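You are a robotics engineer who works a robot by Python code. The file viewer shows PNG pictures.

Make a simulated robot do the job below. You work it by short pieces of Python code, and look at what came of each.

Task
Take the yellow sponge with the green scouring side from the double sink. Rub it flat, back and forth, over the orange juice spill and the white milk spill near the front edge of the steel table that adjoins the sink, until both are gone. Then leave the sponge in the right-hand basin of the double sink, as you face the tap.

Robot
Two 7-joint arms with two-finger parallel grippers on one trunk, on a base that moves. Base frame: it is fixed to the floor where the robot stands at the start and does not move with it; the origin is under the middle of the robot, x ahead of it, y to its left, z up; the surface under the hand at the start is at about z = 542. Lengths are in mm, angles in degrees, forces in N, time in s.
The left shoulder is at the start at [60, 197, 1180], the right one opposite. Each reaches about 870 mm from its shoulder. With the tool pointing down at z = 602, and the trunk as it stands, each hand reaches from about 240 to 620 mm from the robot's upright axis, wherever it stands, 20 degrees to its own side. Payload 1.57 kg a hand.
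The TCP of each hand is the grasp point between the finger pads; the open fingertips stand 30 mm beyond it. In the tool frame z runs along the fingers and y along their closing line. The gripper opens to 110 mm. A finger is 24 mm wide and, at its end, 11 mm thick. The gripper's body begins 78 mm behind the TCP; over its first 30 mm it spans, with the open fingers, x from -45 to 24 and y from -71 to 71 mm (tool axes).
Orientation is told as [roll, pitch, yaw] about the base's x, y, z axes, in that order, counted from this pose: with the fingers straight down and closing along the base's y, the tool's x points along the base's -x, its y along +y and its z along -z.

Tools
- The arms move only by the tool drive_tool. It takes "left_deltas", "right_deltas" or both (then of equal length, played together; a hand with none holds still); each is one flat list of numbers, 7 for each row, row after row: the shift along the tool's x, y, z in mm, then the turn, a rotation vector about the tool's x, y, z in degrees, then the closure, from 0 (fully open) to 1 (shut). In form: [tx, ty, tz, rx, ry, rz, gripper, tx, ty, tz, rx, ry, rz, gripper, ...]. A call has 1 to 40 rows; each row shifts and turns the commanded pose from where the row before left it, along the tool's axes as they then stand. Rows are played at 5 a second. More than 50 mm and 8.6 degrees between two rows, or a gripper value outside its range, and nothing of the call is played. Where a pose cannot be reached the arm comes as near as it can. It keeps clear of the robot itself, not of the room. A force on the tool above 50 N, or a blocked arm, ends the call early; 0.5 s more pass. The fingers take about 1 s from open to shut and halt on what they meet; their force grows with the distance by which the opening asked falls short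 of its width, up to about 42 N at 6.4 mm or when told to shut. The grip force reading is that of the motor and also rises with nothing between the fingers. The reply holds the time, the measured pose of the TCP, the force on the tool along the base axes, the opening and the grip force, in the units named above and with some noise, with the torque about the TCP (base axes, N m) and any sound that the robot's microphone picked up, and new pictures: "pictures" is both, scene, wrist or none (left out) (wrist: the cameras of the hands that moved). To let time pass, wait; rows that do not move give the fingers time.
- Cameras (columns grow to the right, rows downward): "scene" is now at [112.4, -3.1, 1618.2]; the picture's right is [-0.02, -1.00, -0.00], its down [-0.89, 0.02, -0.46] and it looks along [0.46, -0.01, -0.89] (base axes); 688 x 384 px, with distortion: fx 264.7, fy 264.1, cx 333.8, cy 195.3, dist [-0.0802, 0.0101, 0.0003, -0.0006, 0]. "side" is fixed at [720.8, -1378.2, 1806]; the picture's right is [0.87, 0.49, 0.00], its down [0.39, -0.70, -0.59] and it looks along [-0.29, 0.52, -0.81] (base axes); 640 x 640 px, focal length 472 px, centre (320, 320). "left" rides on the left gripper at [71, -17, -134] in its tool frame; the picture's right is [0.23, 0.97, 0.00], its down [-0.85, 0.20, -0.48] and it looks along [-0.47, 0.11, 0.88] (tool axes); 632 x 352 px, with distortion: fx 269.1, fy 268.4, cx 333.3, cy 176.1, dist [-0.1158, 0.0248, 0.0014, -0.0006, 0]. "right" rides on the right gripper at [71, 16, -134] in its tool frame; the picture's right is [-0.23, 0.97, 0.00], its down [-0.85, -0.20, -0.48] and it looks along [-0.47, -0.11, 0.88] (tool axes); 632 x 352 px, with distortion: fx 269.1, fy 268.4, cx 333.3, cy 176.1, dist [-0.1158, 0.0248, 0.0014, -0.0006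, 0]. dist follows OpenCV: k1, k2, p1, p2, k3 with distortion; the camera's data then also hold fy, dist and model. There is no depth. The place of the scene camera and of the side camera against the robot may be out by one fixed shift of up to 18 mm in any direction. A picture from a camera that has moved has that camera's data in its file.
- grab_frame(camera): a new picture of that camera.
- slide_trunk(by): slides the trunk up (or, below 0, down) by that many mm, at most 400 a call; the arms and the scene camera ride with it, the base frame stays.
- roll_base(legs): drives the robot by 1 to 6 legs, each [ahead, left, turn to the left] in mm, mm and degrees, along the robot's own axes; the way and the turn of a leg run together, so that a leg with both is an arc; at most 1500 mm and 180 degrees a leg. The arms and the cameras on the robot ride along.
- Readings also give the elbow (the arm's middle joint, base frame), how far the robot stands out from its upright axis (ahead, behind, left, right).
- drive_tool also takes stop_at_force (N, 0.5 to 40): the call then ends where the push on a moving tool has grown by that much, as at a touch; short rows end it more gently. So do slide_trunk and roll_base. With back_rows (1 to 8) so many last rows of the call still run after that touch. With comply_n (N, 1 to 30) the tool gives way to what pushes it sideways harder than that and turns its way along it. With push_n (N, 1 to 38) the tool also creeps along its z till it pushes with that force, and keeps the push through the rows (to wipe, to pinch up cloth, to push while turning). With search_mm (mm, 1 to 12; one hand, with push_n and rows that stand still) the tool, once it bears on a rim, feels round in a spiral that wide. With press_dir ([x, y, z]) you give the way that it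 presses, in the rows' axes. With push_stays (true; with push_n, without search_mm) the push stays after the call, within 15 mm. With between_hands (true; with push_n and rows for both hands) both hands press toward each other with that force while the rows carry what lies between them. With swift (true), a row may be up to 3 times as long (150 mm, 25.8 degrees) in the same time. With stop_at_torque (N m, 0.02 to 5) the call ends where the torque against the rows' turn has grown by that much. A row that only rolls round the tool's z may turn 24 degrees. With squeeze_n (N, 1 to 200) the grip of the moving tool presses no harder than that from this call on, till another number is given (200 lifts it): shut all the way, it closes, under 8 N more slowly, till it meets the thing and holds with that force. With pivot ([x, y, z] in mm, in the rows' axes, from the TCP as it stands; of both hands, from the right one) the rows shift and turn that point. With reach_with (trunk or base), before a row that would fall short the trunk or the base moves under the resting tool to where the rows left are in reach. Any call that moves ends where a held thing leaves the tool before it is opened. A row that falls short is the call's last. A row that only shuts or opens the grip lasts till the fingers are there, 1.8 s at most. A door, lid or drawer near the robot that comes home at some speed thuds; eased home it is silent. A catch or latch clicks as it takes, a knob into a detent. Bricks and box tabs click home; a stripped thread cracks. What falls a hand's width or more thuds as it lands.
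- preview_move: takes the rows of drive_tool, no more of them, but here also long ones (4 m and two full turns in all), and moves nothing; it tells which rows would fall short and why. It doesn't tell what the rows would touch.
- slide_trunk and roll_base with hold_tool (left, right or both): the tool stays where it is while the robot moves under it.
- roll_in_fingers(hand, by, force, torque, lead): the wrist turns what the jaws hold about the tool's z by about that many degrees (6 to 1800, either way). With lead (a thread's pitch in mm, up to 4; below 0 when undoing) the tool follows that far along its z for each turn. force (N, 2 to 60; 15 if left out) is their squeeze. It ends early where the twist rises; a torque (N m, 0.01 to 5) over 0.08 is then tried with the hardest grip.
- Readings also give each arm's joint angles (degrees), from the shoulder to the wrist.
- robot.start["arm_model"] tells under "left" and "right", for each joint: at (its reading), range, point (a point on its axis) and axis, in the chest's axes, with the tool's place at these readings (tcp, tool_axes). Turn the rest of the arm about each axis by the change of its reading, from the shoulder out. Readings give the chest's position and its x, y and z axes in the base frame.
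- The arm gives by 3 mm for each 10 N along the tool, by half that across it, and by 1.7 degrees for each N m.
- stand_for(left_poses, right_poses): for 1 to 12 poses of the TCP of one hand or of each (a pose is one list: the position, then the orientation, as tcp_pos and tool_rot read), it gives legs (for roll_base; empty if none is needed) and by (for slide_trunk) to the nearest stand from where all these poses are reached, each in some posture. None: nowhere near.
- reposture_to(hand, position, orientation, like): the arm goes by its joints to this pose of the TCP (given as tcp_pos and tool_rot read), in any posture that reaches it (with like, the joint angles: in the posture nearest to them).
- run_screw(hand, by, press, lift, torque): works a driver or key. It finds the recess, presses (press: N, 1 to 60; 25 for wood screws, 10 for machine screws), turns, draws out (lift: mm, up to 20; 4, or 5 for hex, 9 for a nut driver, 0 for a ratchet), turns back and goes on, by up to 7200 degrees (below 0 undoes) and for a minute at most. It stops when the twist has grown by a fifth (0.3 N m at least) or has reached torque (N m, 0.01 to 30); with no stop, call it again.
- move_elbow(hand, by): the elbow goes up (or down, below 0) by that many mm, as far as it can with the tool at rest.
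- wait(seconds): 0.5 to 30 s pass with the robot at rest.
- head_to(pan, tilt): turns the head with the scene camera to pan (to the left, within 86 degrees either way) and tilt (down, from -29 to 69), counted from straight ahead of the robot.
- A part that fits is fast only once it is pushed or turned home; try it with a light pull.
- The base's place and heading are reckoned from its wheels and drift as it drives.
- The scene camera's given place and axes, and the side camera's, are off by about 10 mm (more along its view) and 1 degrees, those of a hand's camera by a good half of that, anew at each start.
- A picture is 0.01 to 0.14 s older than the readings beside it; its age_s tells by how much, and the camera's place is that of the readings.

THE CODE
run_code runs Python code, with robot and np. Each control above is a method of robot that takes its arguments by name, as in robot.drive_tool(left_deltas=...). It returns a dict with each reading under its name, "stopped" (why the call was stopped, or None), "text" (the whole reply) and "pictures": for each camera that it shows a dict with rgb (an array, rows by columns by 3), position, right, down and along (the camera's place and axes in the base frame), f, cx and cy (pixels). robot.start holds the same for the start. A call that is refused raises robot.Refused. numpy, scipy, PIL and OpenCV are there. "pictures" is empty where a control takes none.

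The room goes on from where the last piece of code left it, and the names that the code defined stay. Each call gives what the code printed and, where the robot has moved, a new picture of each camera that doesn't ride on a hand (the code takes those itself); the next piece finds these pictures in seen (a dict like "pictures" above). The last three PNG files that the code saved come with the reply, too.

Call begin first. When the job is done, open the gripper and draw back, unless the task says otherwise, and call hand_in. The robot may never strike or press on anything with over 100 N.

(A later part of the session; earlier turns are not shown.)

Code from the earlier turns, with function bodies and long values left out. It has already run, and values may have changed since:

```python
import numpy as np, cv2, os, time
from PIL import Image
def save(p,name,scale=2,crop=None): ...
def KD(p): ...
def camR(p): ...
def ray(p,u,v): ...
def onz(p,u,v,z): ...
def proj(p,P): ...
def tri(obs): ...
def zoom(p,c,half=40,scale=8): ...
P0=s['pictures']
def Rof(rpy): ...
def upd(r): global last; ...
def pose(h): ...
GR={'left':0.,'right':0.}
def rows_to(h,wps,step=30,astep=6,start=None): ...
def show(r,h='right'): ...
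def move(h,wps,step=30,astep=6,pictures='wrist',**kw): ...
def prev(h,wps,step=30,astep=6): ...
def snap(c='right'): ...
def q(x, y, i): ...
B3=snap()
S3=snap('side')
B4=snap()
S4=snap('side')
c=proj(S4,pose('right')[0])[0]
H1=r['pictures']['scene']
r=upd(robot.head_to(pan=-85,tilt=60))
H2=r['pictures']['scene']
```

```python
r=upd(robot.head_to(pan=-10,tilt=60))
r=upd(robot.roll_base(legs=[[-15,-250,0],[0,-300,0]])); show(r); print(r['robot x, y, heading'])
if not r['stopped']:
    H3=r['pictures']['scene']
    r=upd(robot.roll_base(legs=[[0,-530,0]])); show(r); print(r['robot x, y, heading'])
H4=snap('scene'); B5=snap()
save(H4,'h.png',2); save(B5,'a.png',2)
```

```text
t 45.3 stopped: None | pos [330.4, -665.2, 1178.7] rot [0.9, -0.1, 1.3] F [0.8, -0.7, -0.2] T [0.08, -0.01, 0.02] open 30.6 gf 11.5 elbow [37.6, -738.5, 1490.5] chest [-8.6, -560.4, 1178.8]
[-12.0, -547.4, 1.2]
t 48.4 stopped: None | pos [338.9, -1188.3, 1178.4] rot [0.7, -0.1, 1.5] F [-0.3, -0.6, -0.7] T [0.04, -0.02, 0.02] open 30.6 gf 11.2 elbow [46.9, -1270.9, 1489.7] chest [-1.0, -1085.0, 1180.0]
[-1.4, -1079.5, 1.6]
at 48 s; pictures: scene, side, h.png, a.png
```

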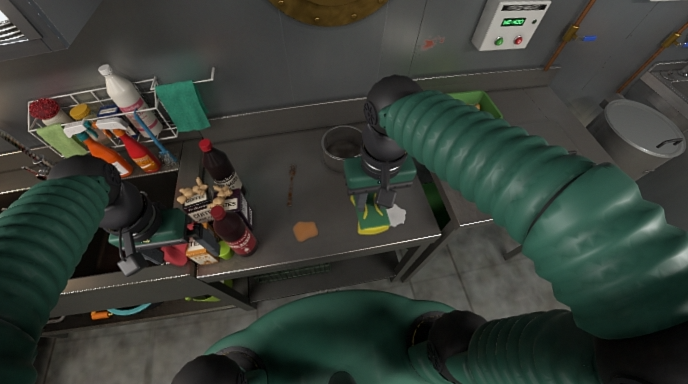

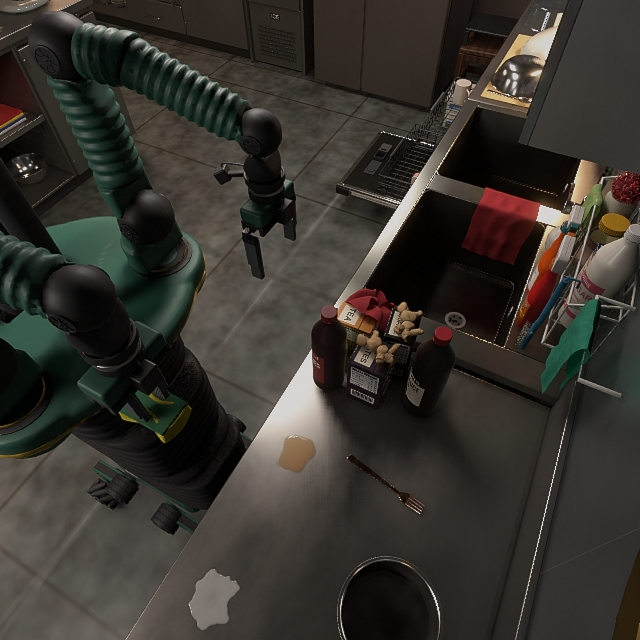

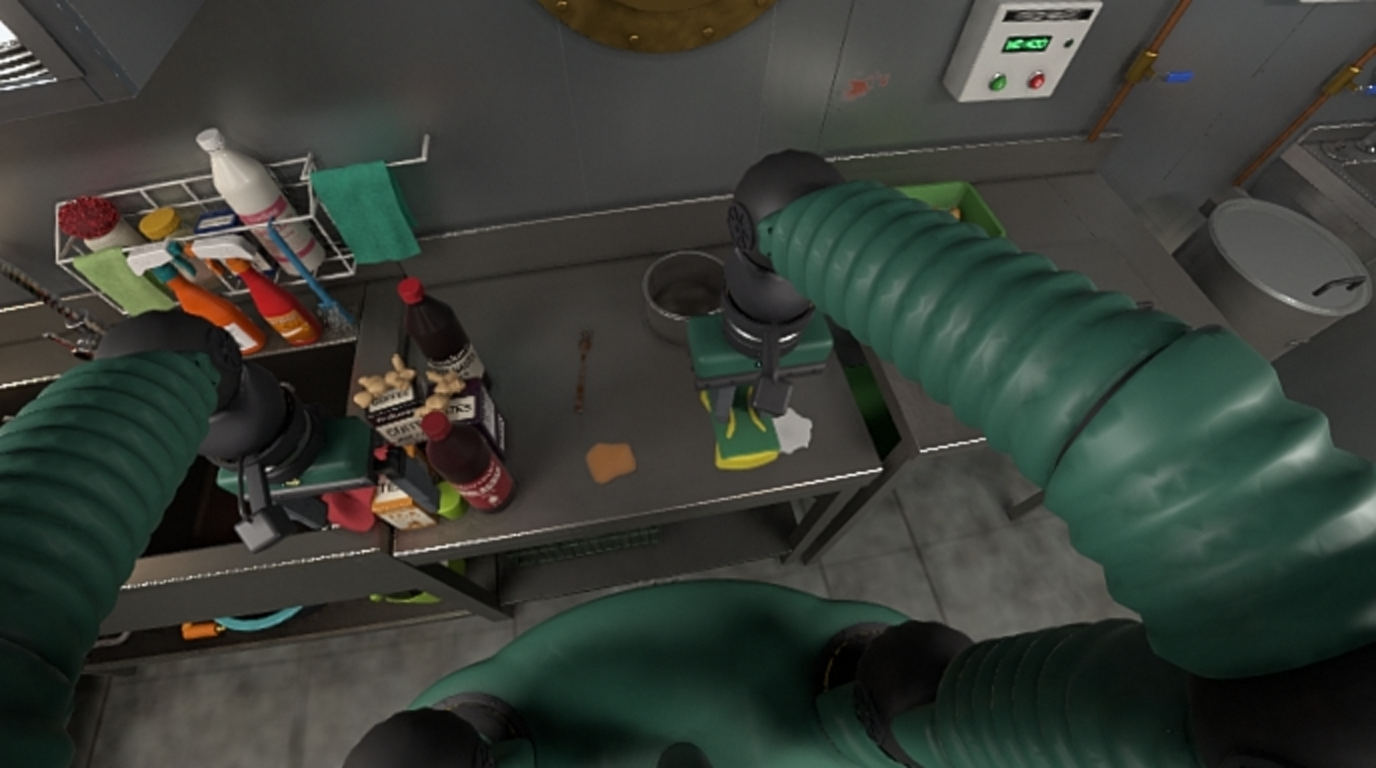

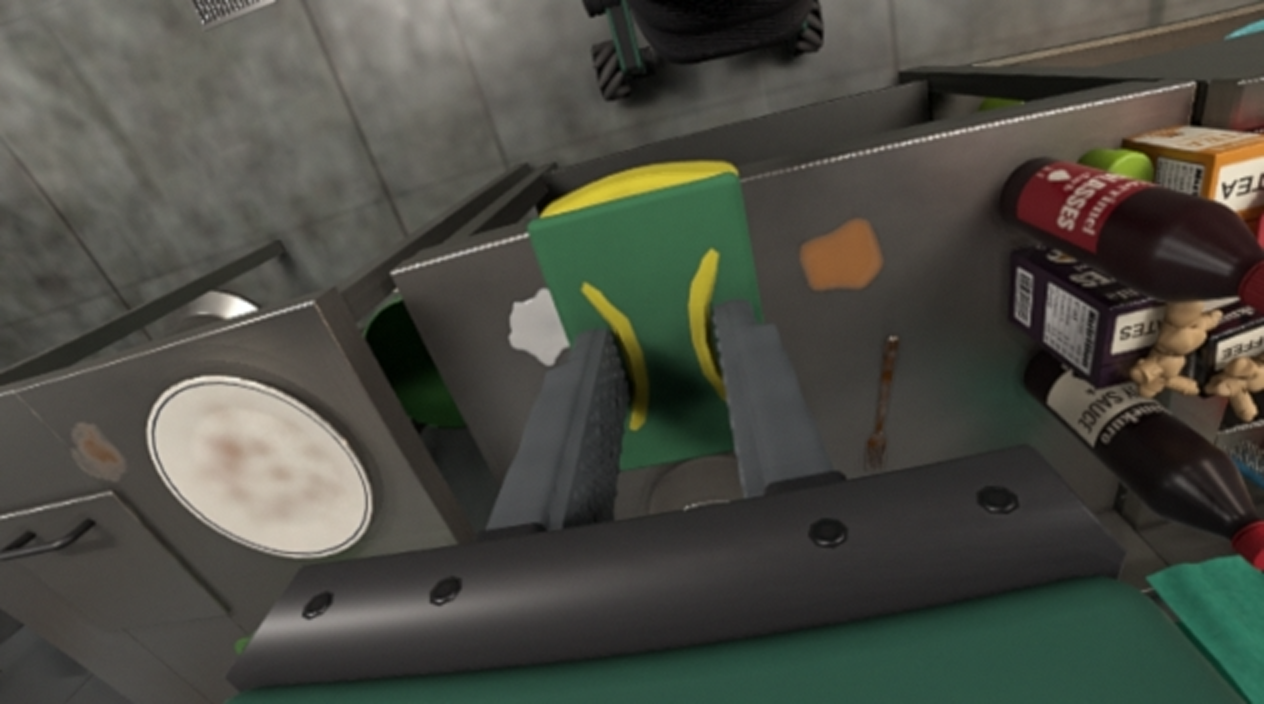

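```python
move('right',[((440,-1230,1100),(0,0,1.5))],step=20); B6=snap()
move('right',[((490,-1235,990),(0,0,1.5))],step=20); B7=snap()
save(np.vstack([B6['rgb'],B7['rgb']]),'a.png',2)
```

```text
t 50.5 stopped: None | pos [438.8, -1226.8, 1101.5] rot [-0.1, -0.2, 1.5] F [0.1, 0.2, -0.4] T [-0.02, 0.01, -0.03] open 30.6 gf 11.1 elbow [157.7, -1266.4, 1476.3] chest [-1.7, -1078.6, 1179.2]
t 52.3 stopped: None | pos [491.3, -1235.5, 989.5] rot [-0.1, 0.2, 1.5] F [-0.5, 0.0, 0.6] T [0.0, -0.02, 0.0] open 30.6 gf 11.3 elbow [247.0, -1263.4, 1430.1] chest [0.6, -1078.9, 1179.1]
at 52 s; pictures: scene, side, a.png
```

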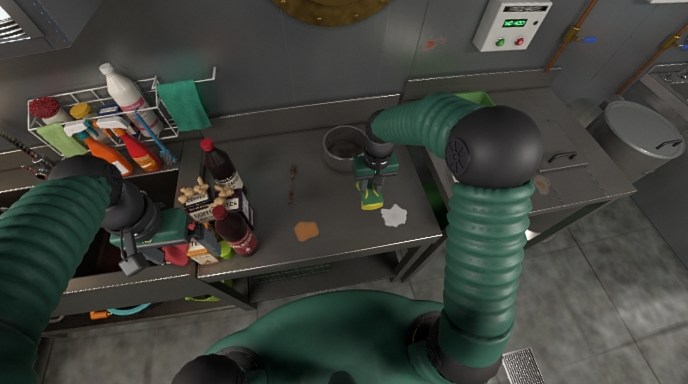

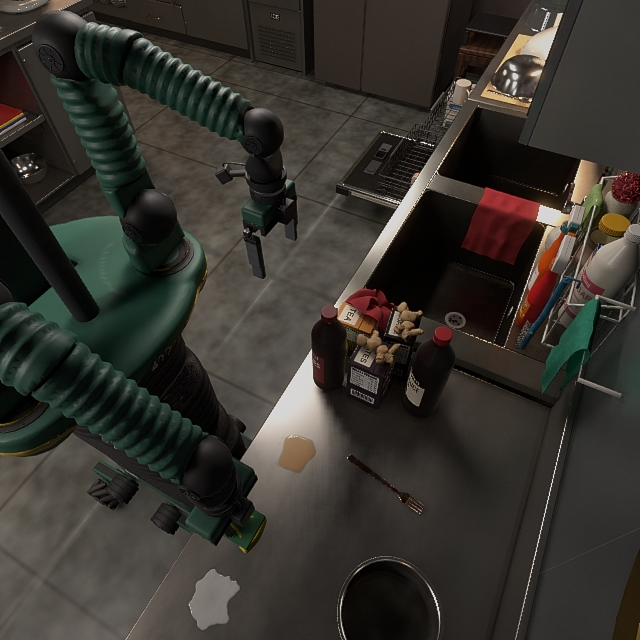

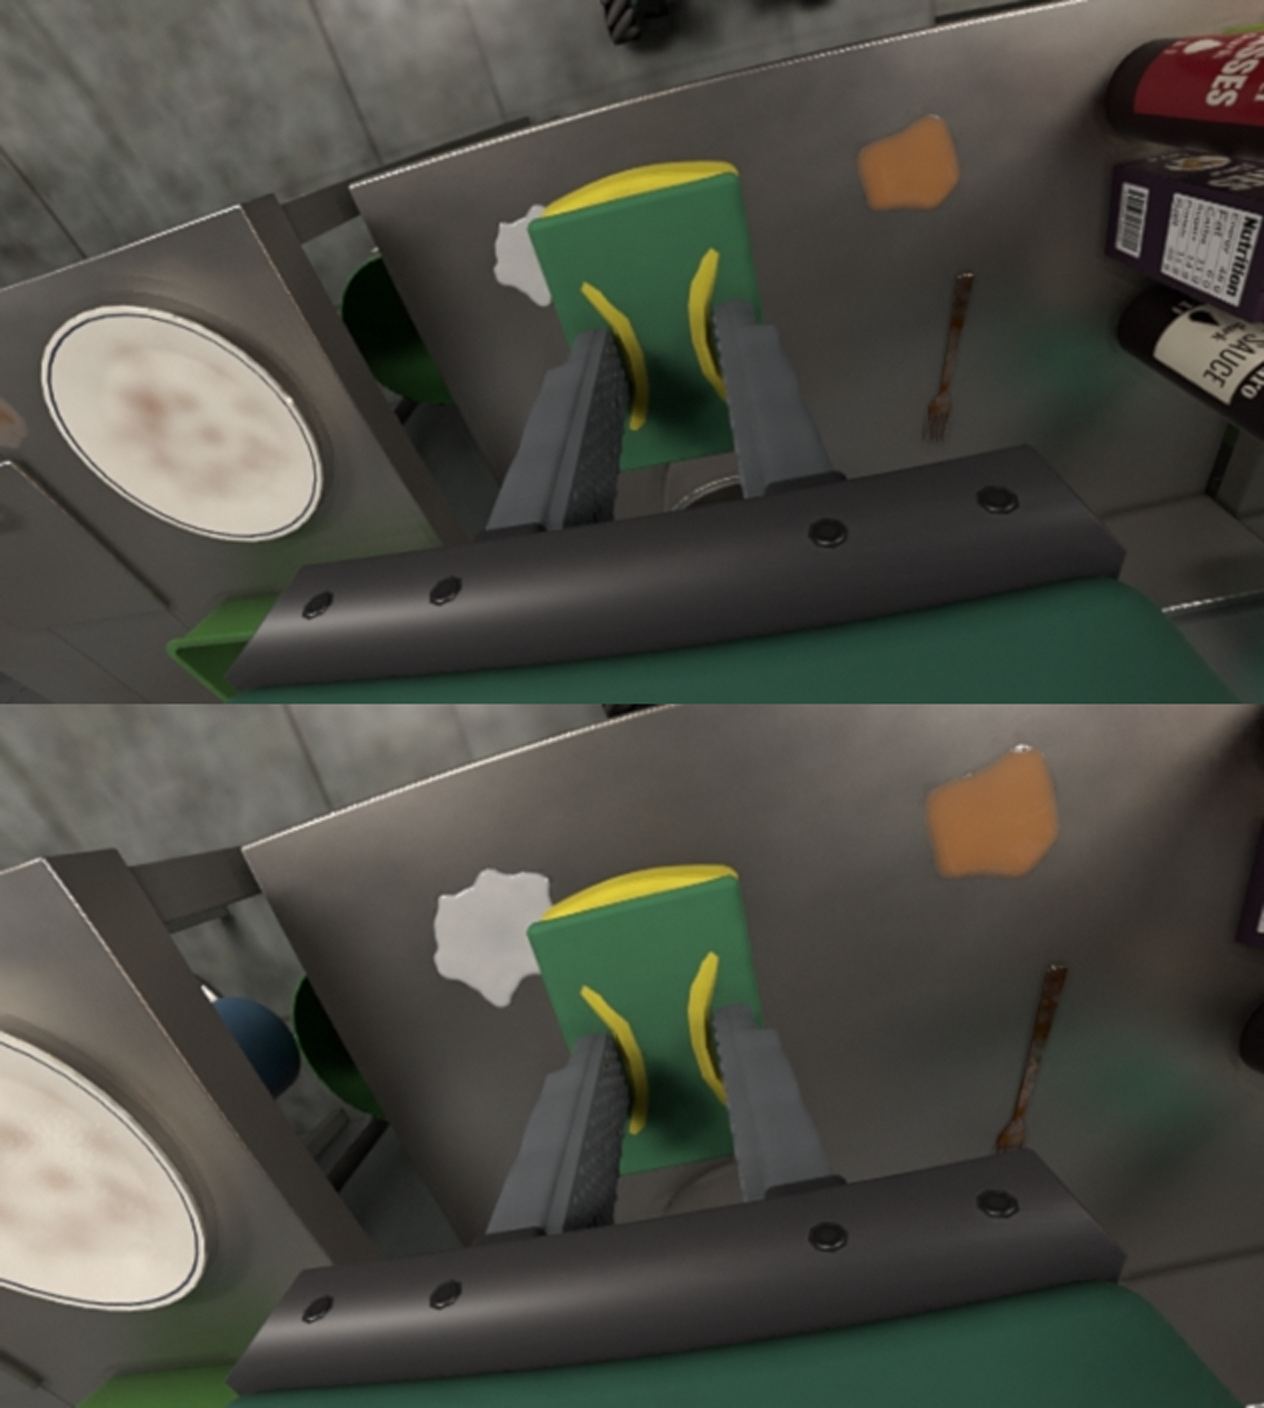

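```python
def h(x,y): return ((x+.5)/2-.5,((y%704)+.5)/2-.5)
pts={'corner':[(391,272),(350,186),(243,849)],
'fork':[(893,337),(965,274),(1057,966)],
'or_a':[(812,291),(872,209),(941,877)],
'or_b':[(862,219),(933,115),(1023,746)],
'milk_a':[(551,365),(544,305),(502,1006)],
}
T={}
for k,o in pts.items():
    T[k]=tri([(p,)+h(*x) for p,x in zip((B5,B6,B7),o)]); print(k,T[k])
H5=snap('scene'); S5=snap('side')
def topview(p,z,x0=330,x1=800,y0=-1560,y1=-800,sc=1.6,grid=True):
    xs=np.arange(x1,x0,-1/sc); ys=np.arange(y1,y0,-1/sc)
    X,Y=np.meshgrid(xs,ys,indexing='ij')
    Pp=np.stack([X.ravel(),Y.ravel(),np.full(X.size,z)],1)
    c=(Pp-np.array(p['position']))@camR(p); K,d=KD(p)
    x=c[:,0]/c[:,2];y=c[:,1]/c[:,2];r2=x*x+y*y
    k=1+d[0]*r2+d[1]*r2*r2
    u=K[0,0]*(x*k+2*d[2]*x*y+d[3]*(r2+2*x*x))+K[0,2]; v=K[1,1]*(y*k+d[2]*(r2+2*y*y)+2*d[3]*x*y)+K[1,2]
    u[c[:,2]<=0]=-10
    im=cv2.remap(np.asarray(p['rgb']).astype(np.uint8),u.reshape(X.shape).astype(np.float32),v.reshape(X.shape).astype(np.float32),cv2.INTER_CUBIC)
    if grid:
        for gx in range(-(-x0//50)*50,x1,50):
            j=int((x1-gx)*sc); im[j,::4]=(0,255,255); cv2.putText(im,str(gx),(2,j-2),0,.4,(0,255,255),1)
        for gy in range(-(-y0//50)*50+50,y1,50):
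            j=int((y1-gy)*sc); im[::4,j]=(0,255,255); cv2.putText(im,str(gy),(j+2,12),0,.4,(0,255,255),1)
    return im
ZT=float(np.median([t[0][2] for t in T.values()])); print(ZT)
Image.fromarray(np.vstack([topview(B7,ZT),topview(B5,ZT)])).save('t.png')
Image.fromarray(np.vstack([topview(H5,ZT),topview(P0['side'],ZT)])).save('t2.png')
```

```text
corner (array([  396.4, -1498.6,   778.3]), [0.6, 0.9, 0.8])
fork (array([ 587.6, -971.8,  776.6]), [1.5, 1.2, 0.5])
or_a (array([  508.3, -1062.1,   783.9]), [1.8, 1.1, 1.1])
or_b (array([  440.5, -1004. ,   775.2]), [4.3, 1.1, 3.4])
milk_a (array([  533.8, -1357.5,   796.3]), [1.6, 1.5, 0.5])
778.2969818824328
at 52 s; pictures: t.png, t2.png
```

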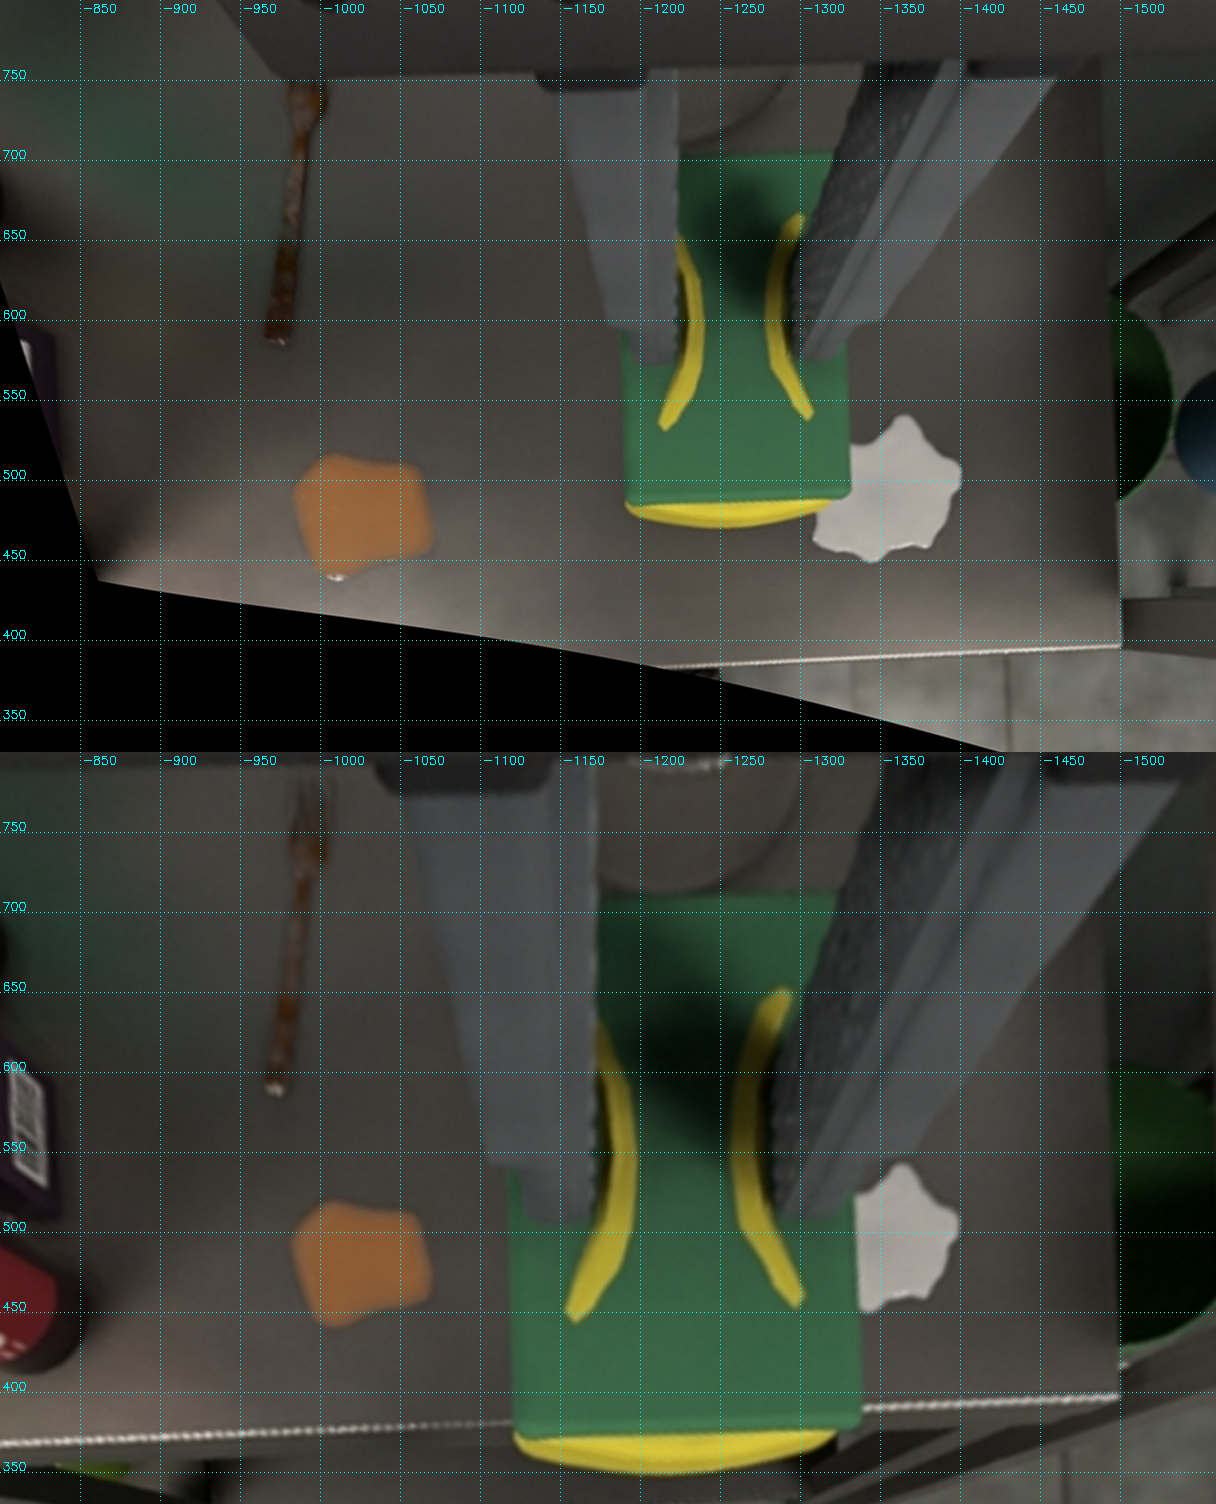

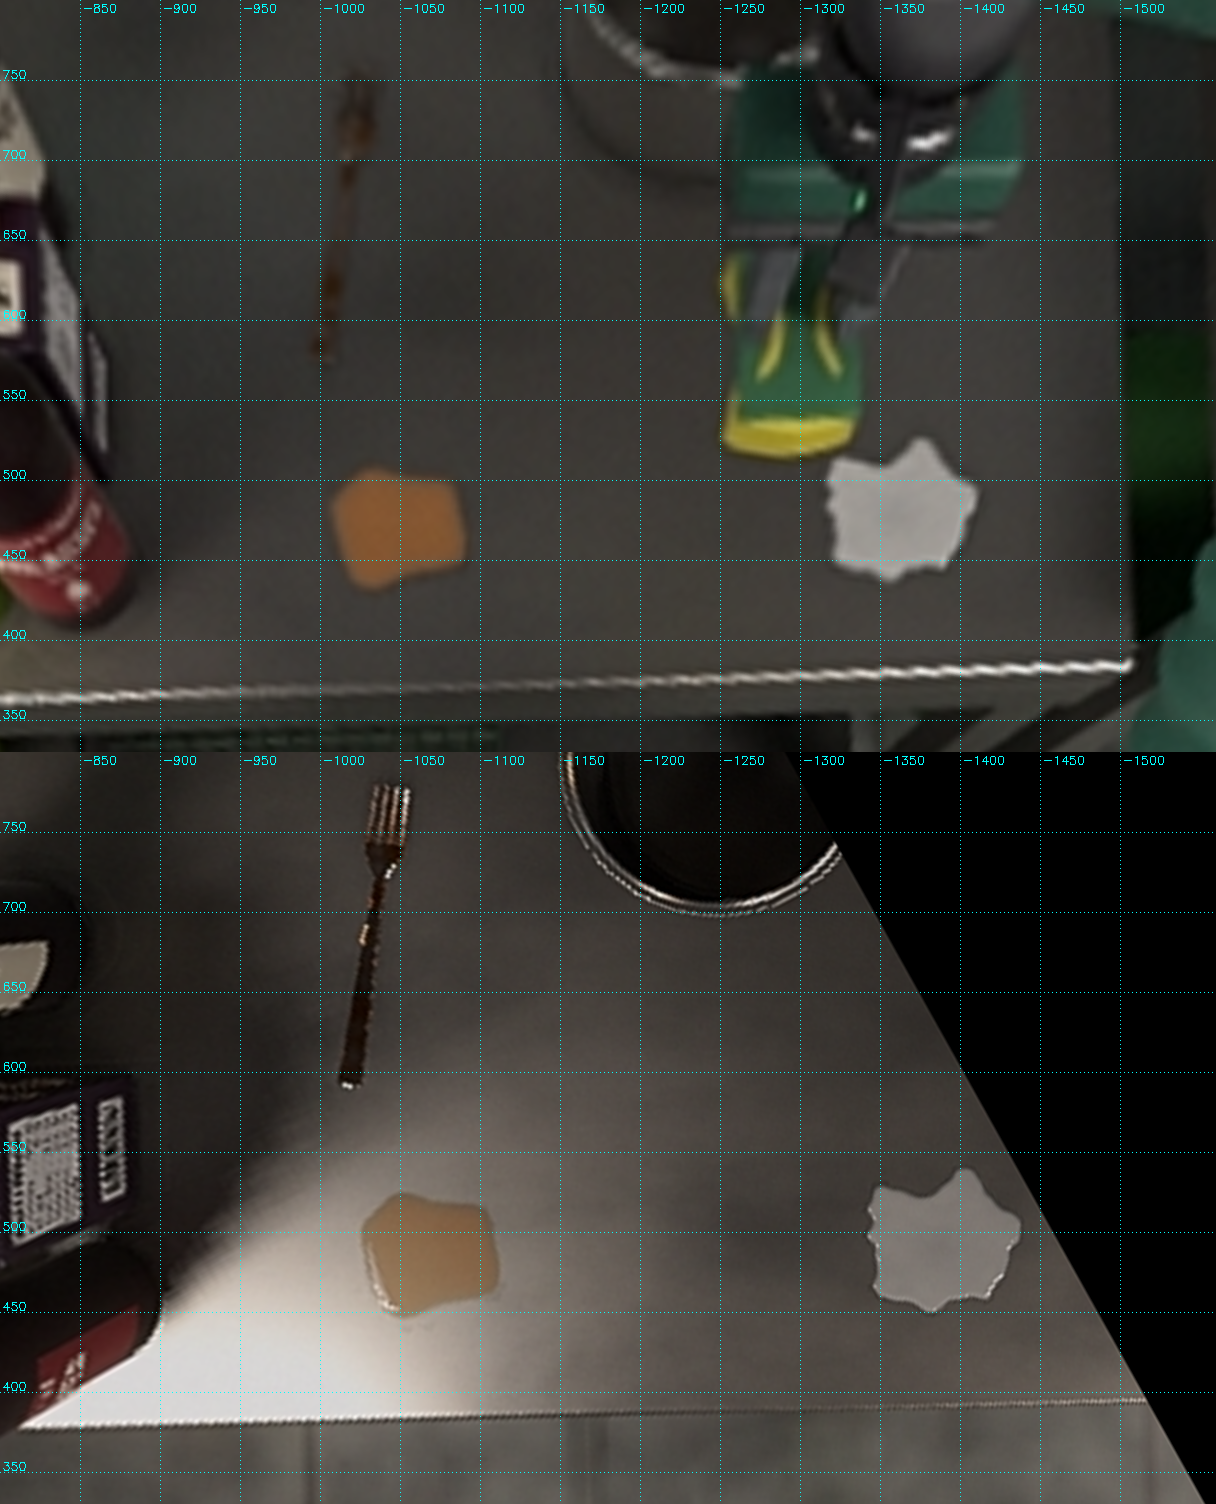

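```python
move('right',[((473,-1100,900),(0,0,2)),((473,-1100,850),(0,0,2))],step=15); B8=snap()
r=upd(robot.drive_tool(right_deltas=[0,0,1.2,0,0,0,GR['right']]*32,stop_at_force=3,pictures='none')); show(r)
r=upd(robot.wait(seconds=0.6)); show(r)
B9=snap(); S9=snap('side'); H9=snap('scene')
save(np.vstack([B8['rgb'],B9['rgb']]),'a.png',2)
Image.fromarray(topview(B8,778)).save('t.png')
Image.fromarray(np.hstack([zoom(S9,proj(S9,pose('right')[0])[0],60,6),zoom(H9,proj(H9,pose('right')[0])[0],60,6)])).save('z.png')
```

```text
t 55.7 stopped: None | pos [474.8, -1098.8, 850.6] rot [-0.1, -0.1, 2.0] F [-0.2, -0.4, -0.3] T [0.01, 0.0, -0.04] open 30.6 gf 11.9 elbow [309.6, -1176.7, 1347.1] chest [1.8, -1078.0, 1179.9]
t 60.5 stopped: stopped in row 22 (right hand): the force on the tool changed by as much as was asked; the commanded pose now lies on the row's line, as far along as the tool got | pos [472.7, -1099.6, 828.0] rot [-0.1, -0.2, 2.0] F [0.1, -0.1, 2.2] T [0.0, 0.0, 0.02] open 30.7 gf 12.0 elbow [320.0, -1176.4, 1332.8] chest [0.7, -1077.3, 1179.0]
t 61.1 stopped: None | pos [472.7, -1099.6, 828.1] rot [-0.1, -0.2, 2.0] F [0.0, 0.9, 1.3] T [0.02, 0.01, 0.0] open 30.7 gf 11.9 elbow [320.0, -1176.4, 1332.8] chest [0.7, -1077.3, 1179.0]
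at 61 s; pictures: scene, side, a.png, t.png, z.png
```

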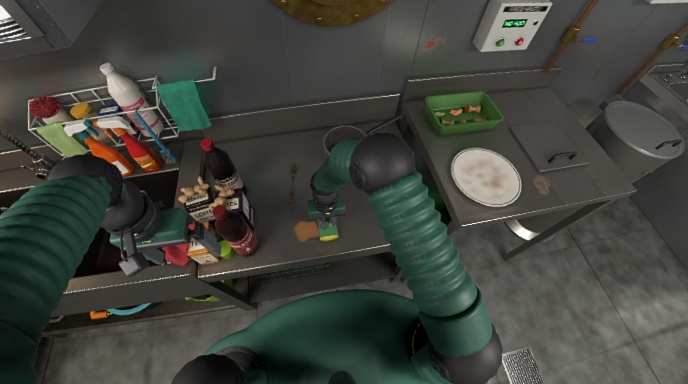

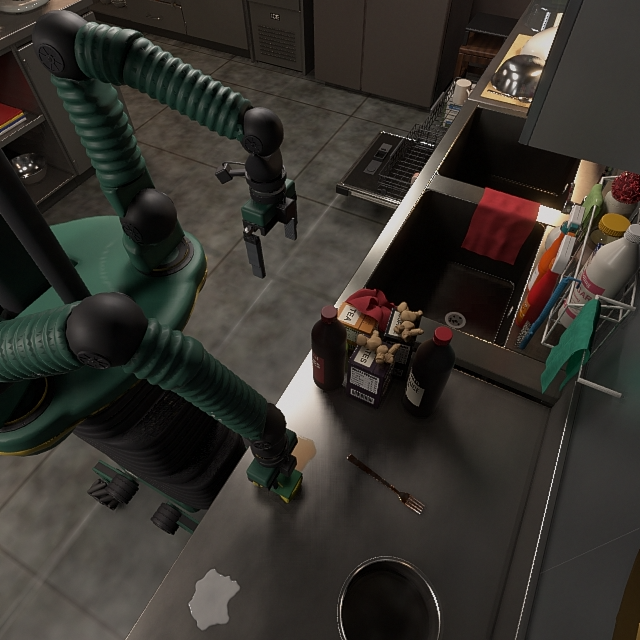

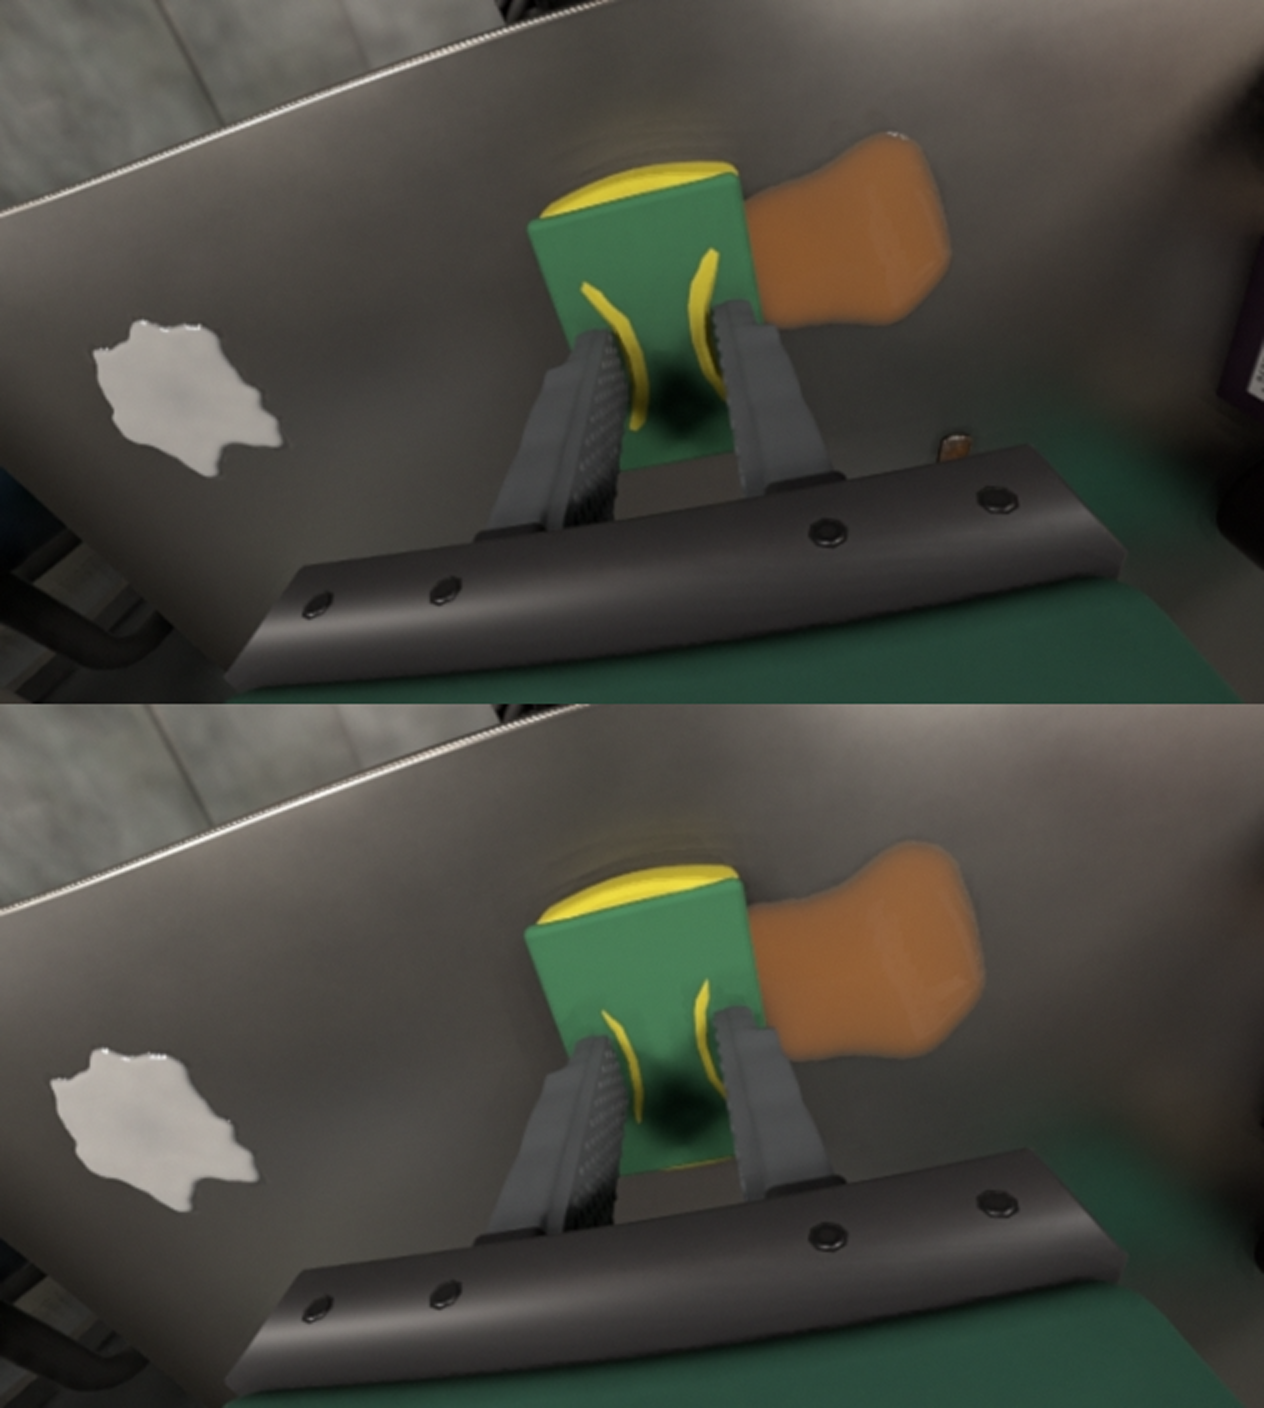

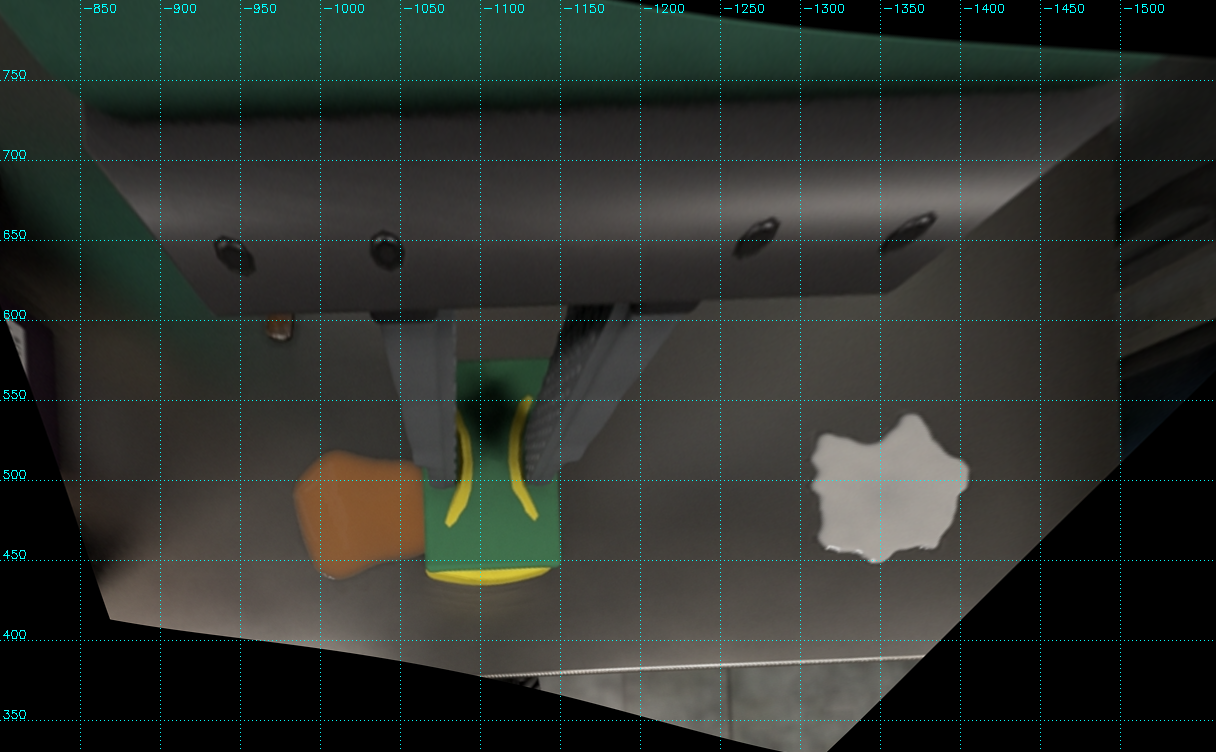

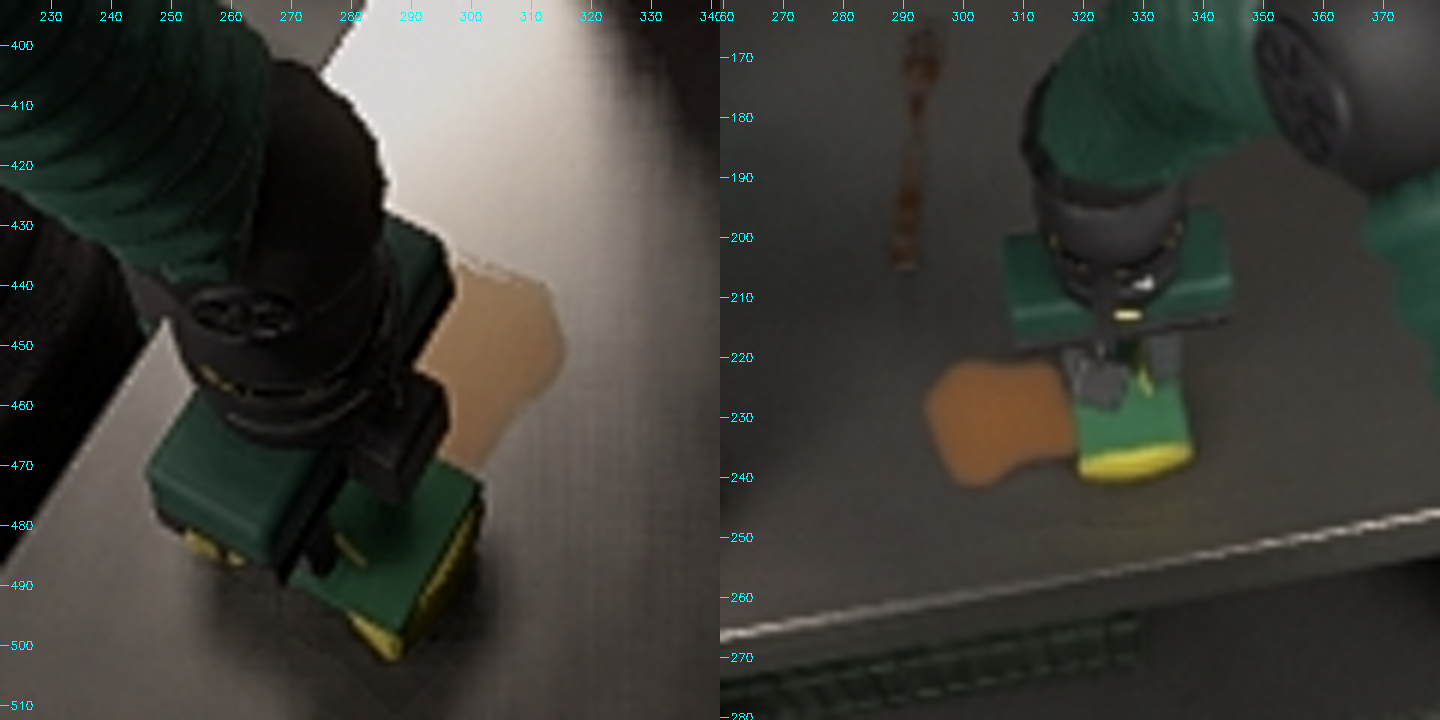

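```python
g=GR['right']
r=upd(robot.drive_tool(right_deltas=[0,0,0,0,0,0,g]*8,push_n=5,pictures='none')); show(r)
rows=[0,15,0,0,0,0,g]*8+[0,0,0,0,0,0,g]
r=upd(robot.drive_tool(right_deltas=rows,push_n=5,pictures='wrist')); show(r); W1=r['pictures']['right']; S10=snap('side'); H10=snap('scene')
rows=[0,-15,0,0,0,0,g]*8+[0,0,0,0,0,0,g]
r=upd(robot.drive_tool(right_deltas=rows,push_n=5,pictures='wrist')); show(r); W2=r['pictures']['right']
print(r['text'][-400:])
save(np.vstack([W1['rgb'],W2['rgb']]),'a.png',2)
Image.fromarray(np.hstack([zoom(S10,(310,420),90,4),zoom(H10,(280,220),60,6)])).save('z.png')
```

```text
t 63.0 stopped: None | pos [473.5, -1099.3, 825.2] rot [-0.1, -0.2, 2.0] F [-1.2, 0.6, 3.5] T [0.01, -0.03, -0.01] open 30.9 gf 12.1 elbow [319.7, -1175.0, 1330.7] chest [0.5, -1077.3, 1179.1]
t 65.1 stopped: stopped in row 8 (right hand): the arm was blocked (upper arm on the robot's body); the commanded pose is now the measured one | pos [471.6, -1007.0, 825.9] rot [-0.4, -0.1, 1.8] F [0.5, -0.8, 2.9] T [-0.02, -0.03, -0.01] open 30.9 gf 12.5 elbow [306.2, -1124.9, 1306.2] chest [0.6, -1077.1, 1178.9]
t 67.2 stopped: None | pos [475.8, -1125.4, 823.8] rot [-0.2, -0.2, 2.0] F [1.2, 1.7, 4.1] T [0.04, -0.07, -0.01] open 30.9 gf 12.3 elbow [320.6, -1187.6, 1332.9] chest [0.6, -1077.1, 1179.1]
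 right upper arm leant on something, up to 28 N
trunk travel left (down, up): [-675.0, 315.0]
robot x, y, heading: [-1.4, -1079.5, 1.6]
stands out: [528.0, 300.0, 345.0, 293.0]
chest position: [0.6, -1077.1, 1179.1]
chest axes: [[0.9997, 0.0245, -0.0013], [-0.0245, 0.9997, -0.0011], [0.0013, 0.0011, 1.0]]
head pan, tilt: [-9.9, 60.0]
hardest press of base, trunk or arm so far: 34 N
stops so far: 1
at 67 s; hardest press of base, trunk or arm so far: 34 N; pictures: scene, side, a.png, z.png
```

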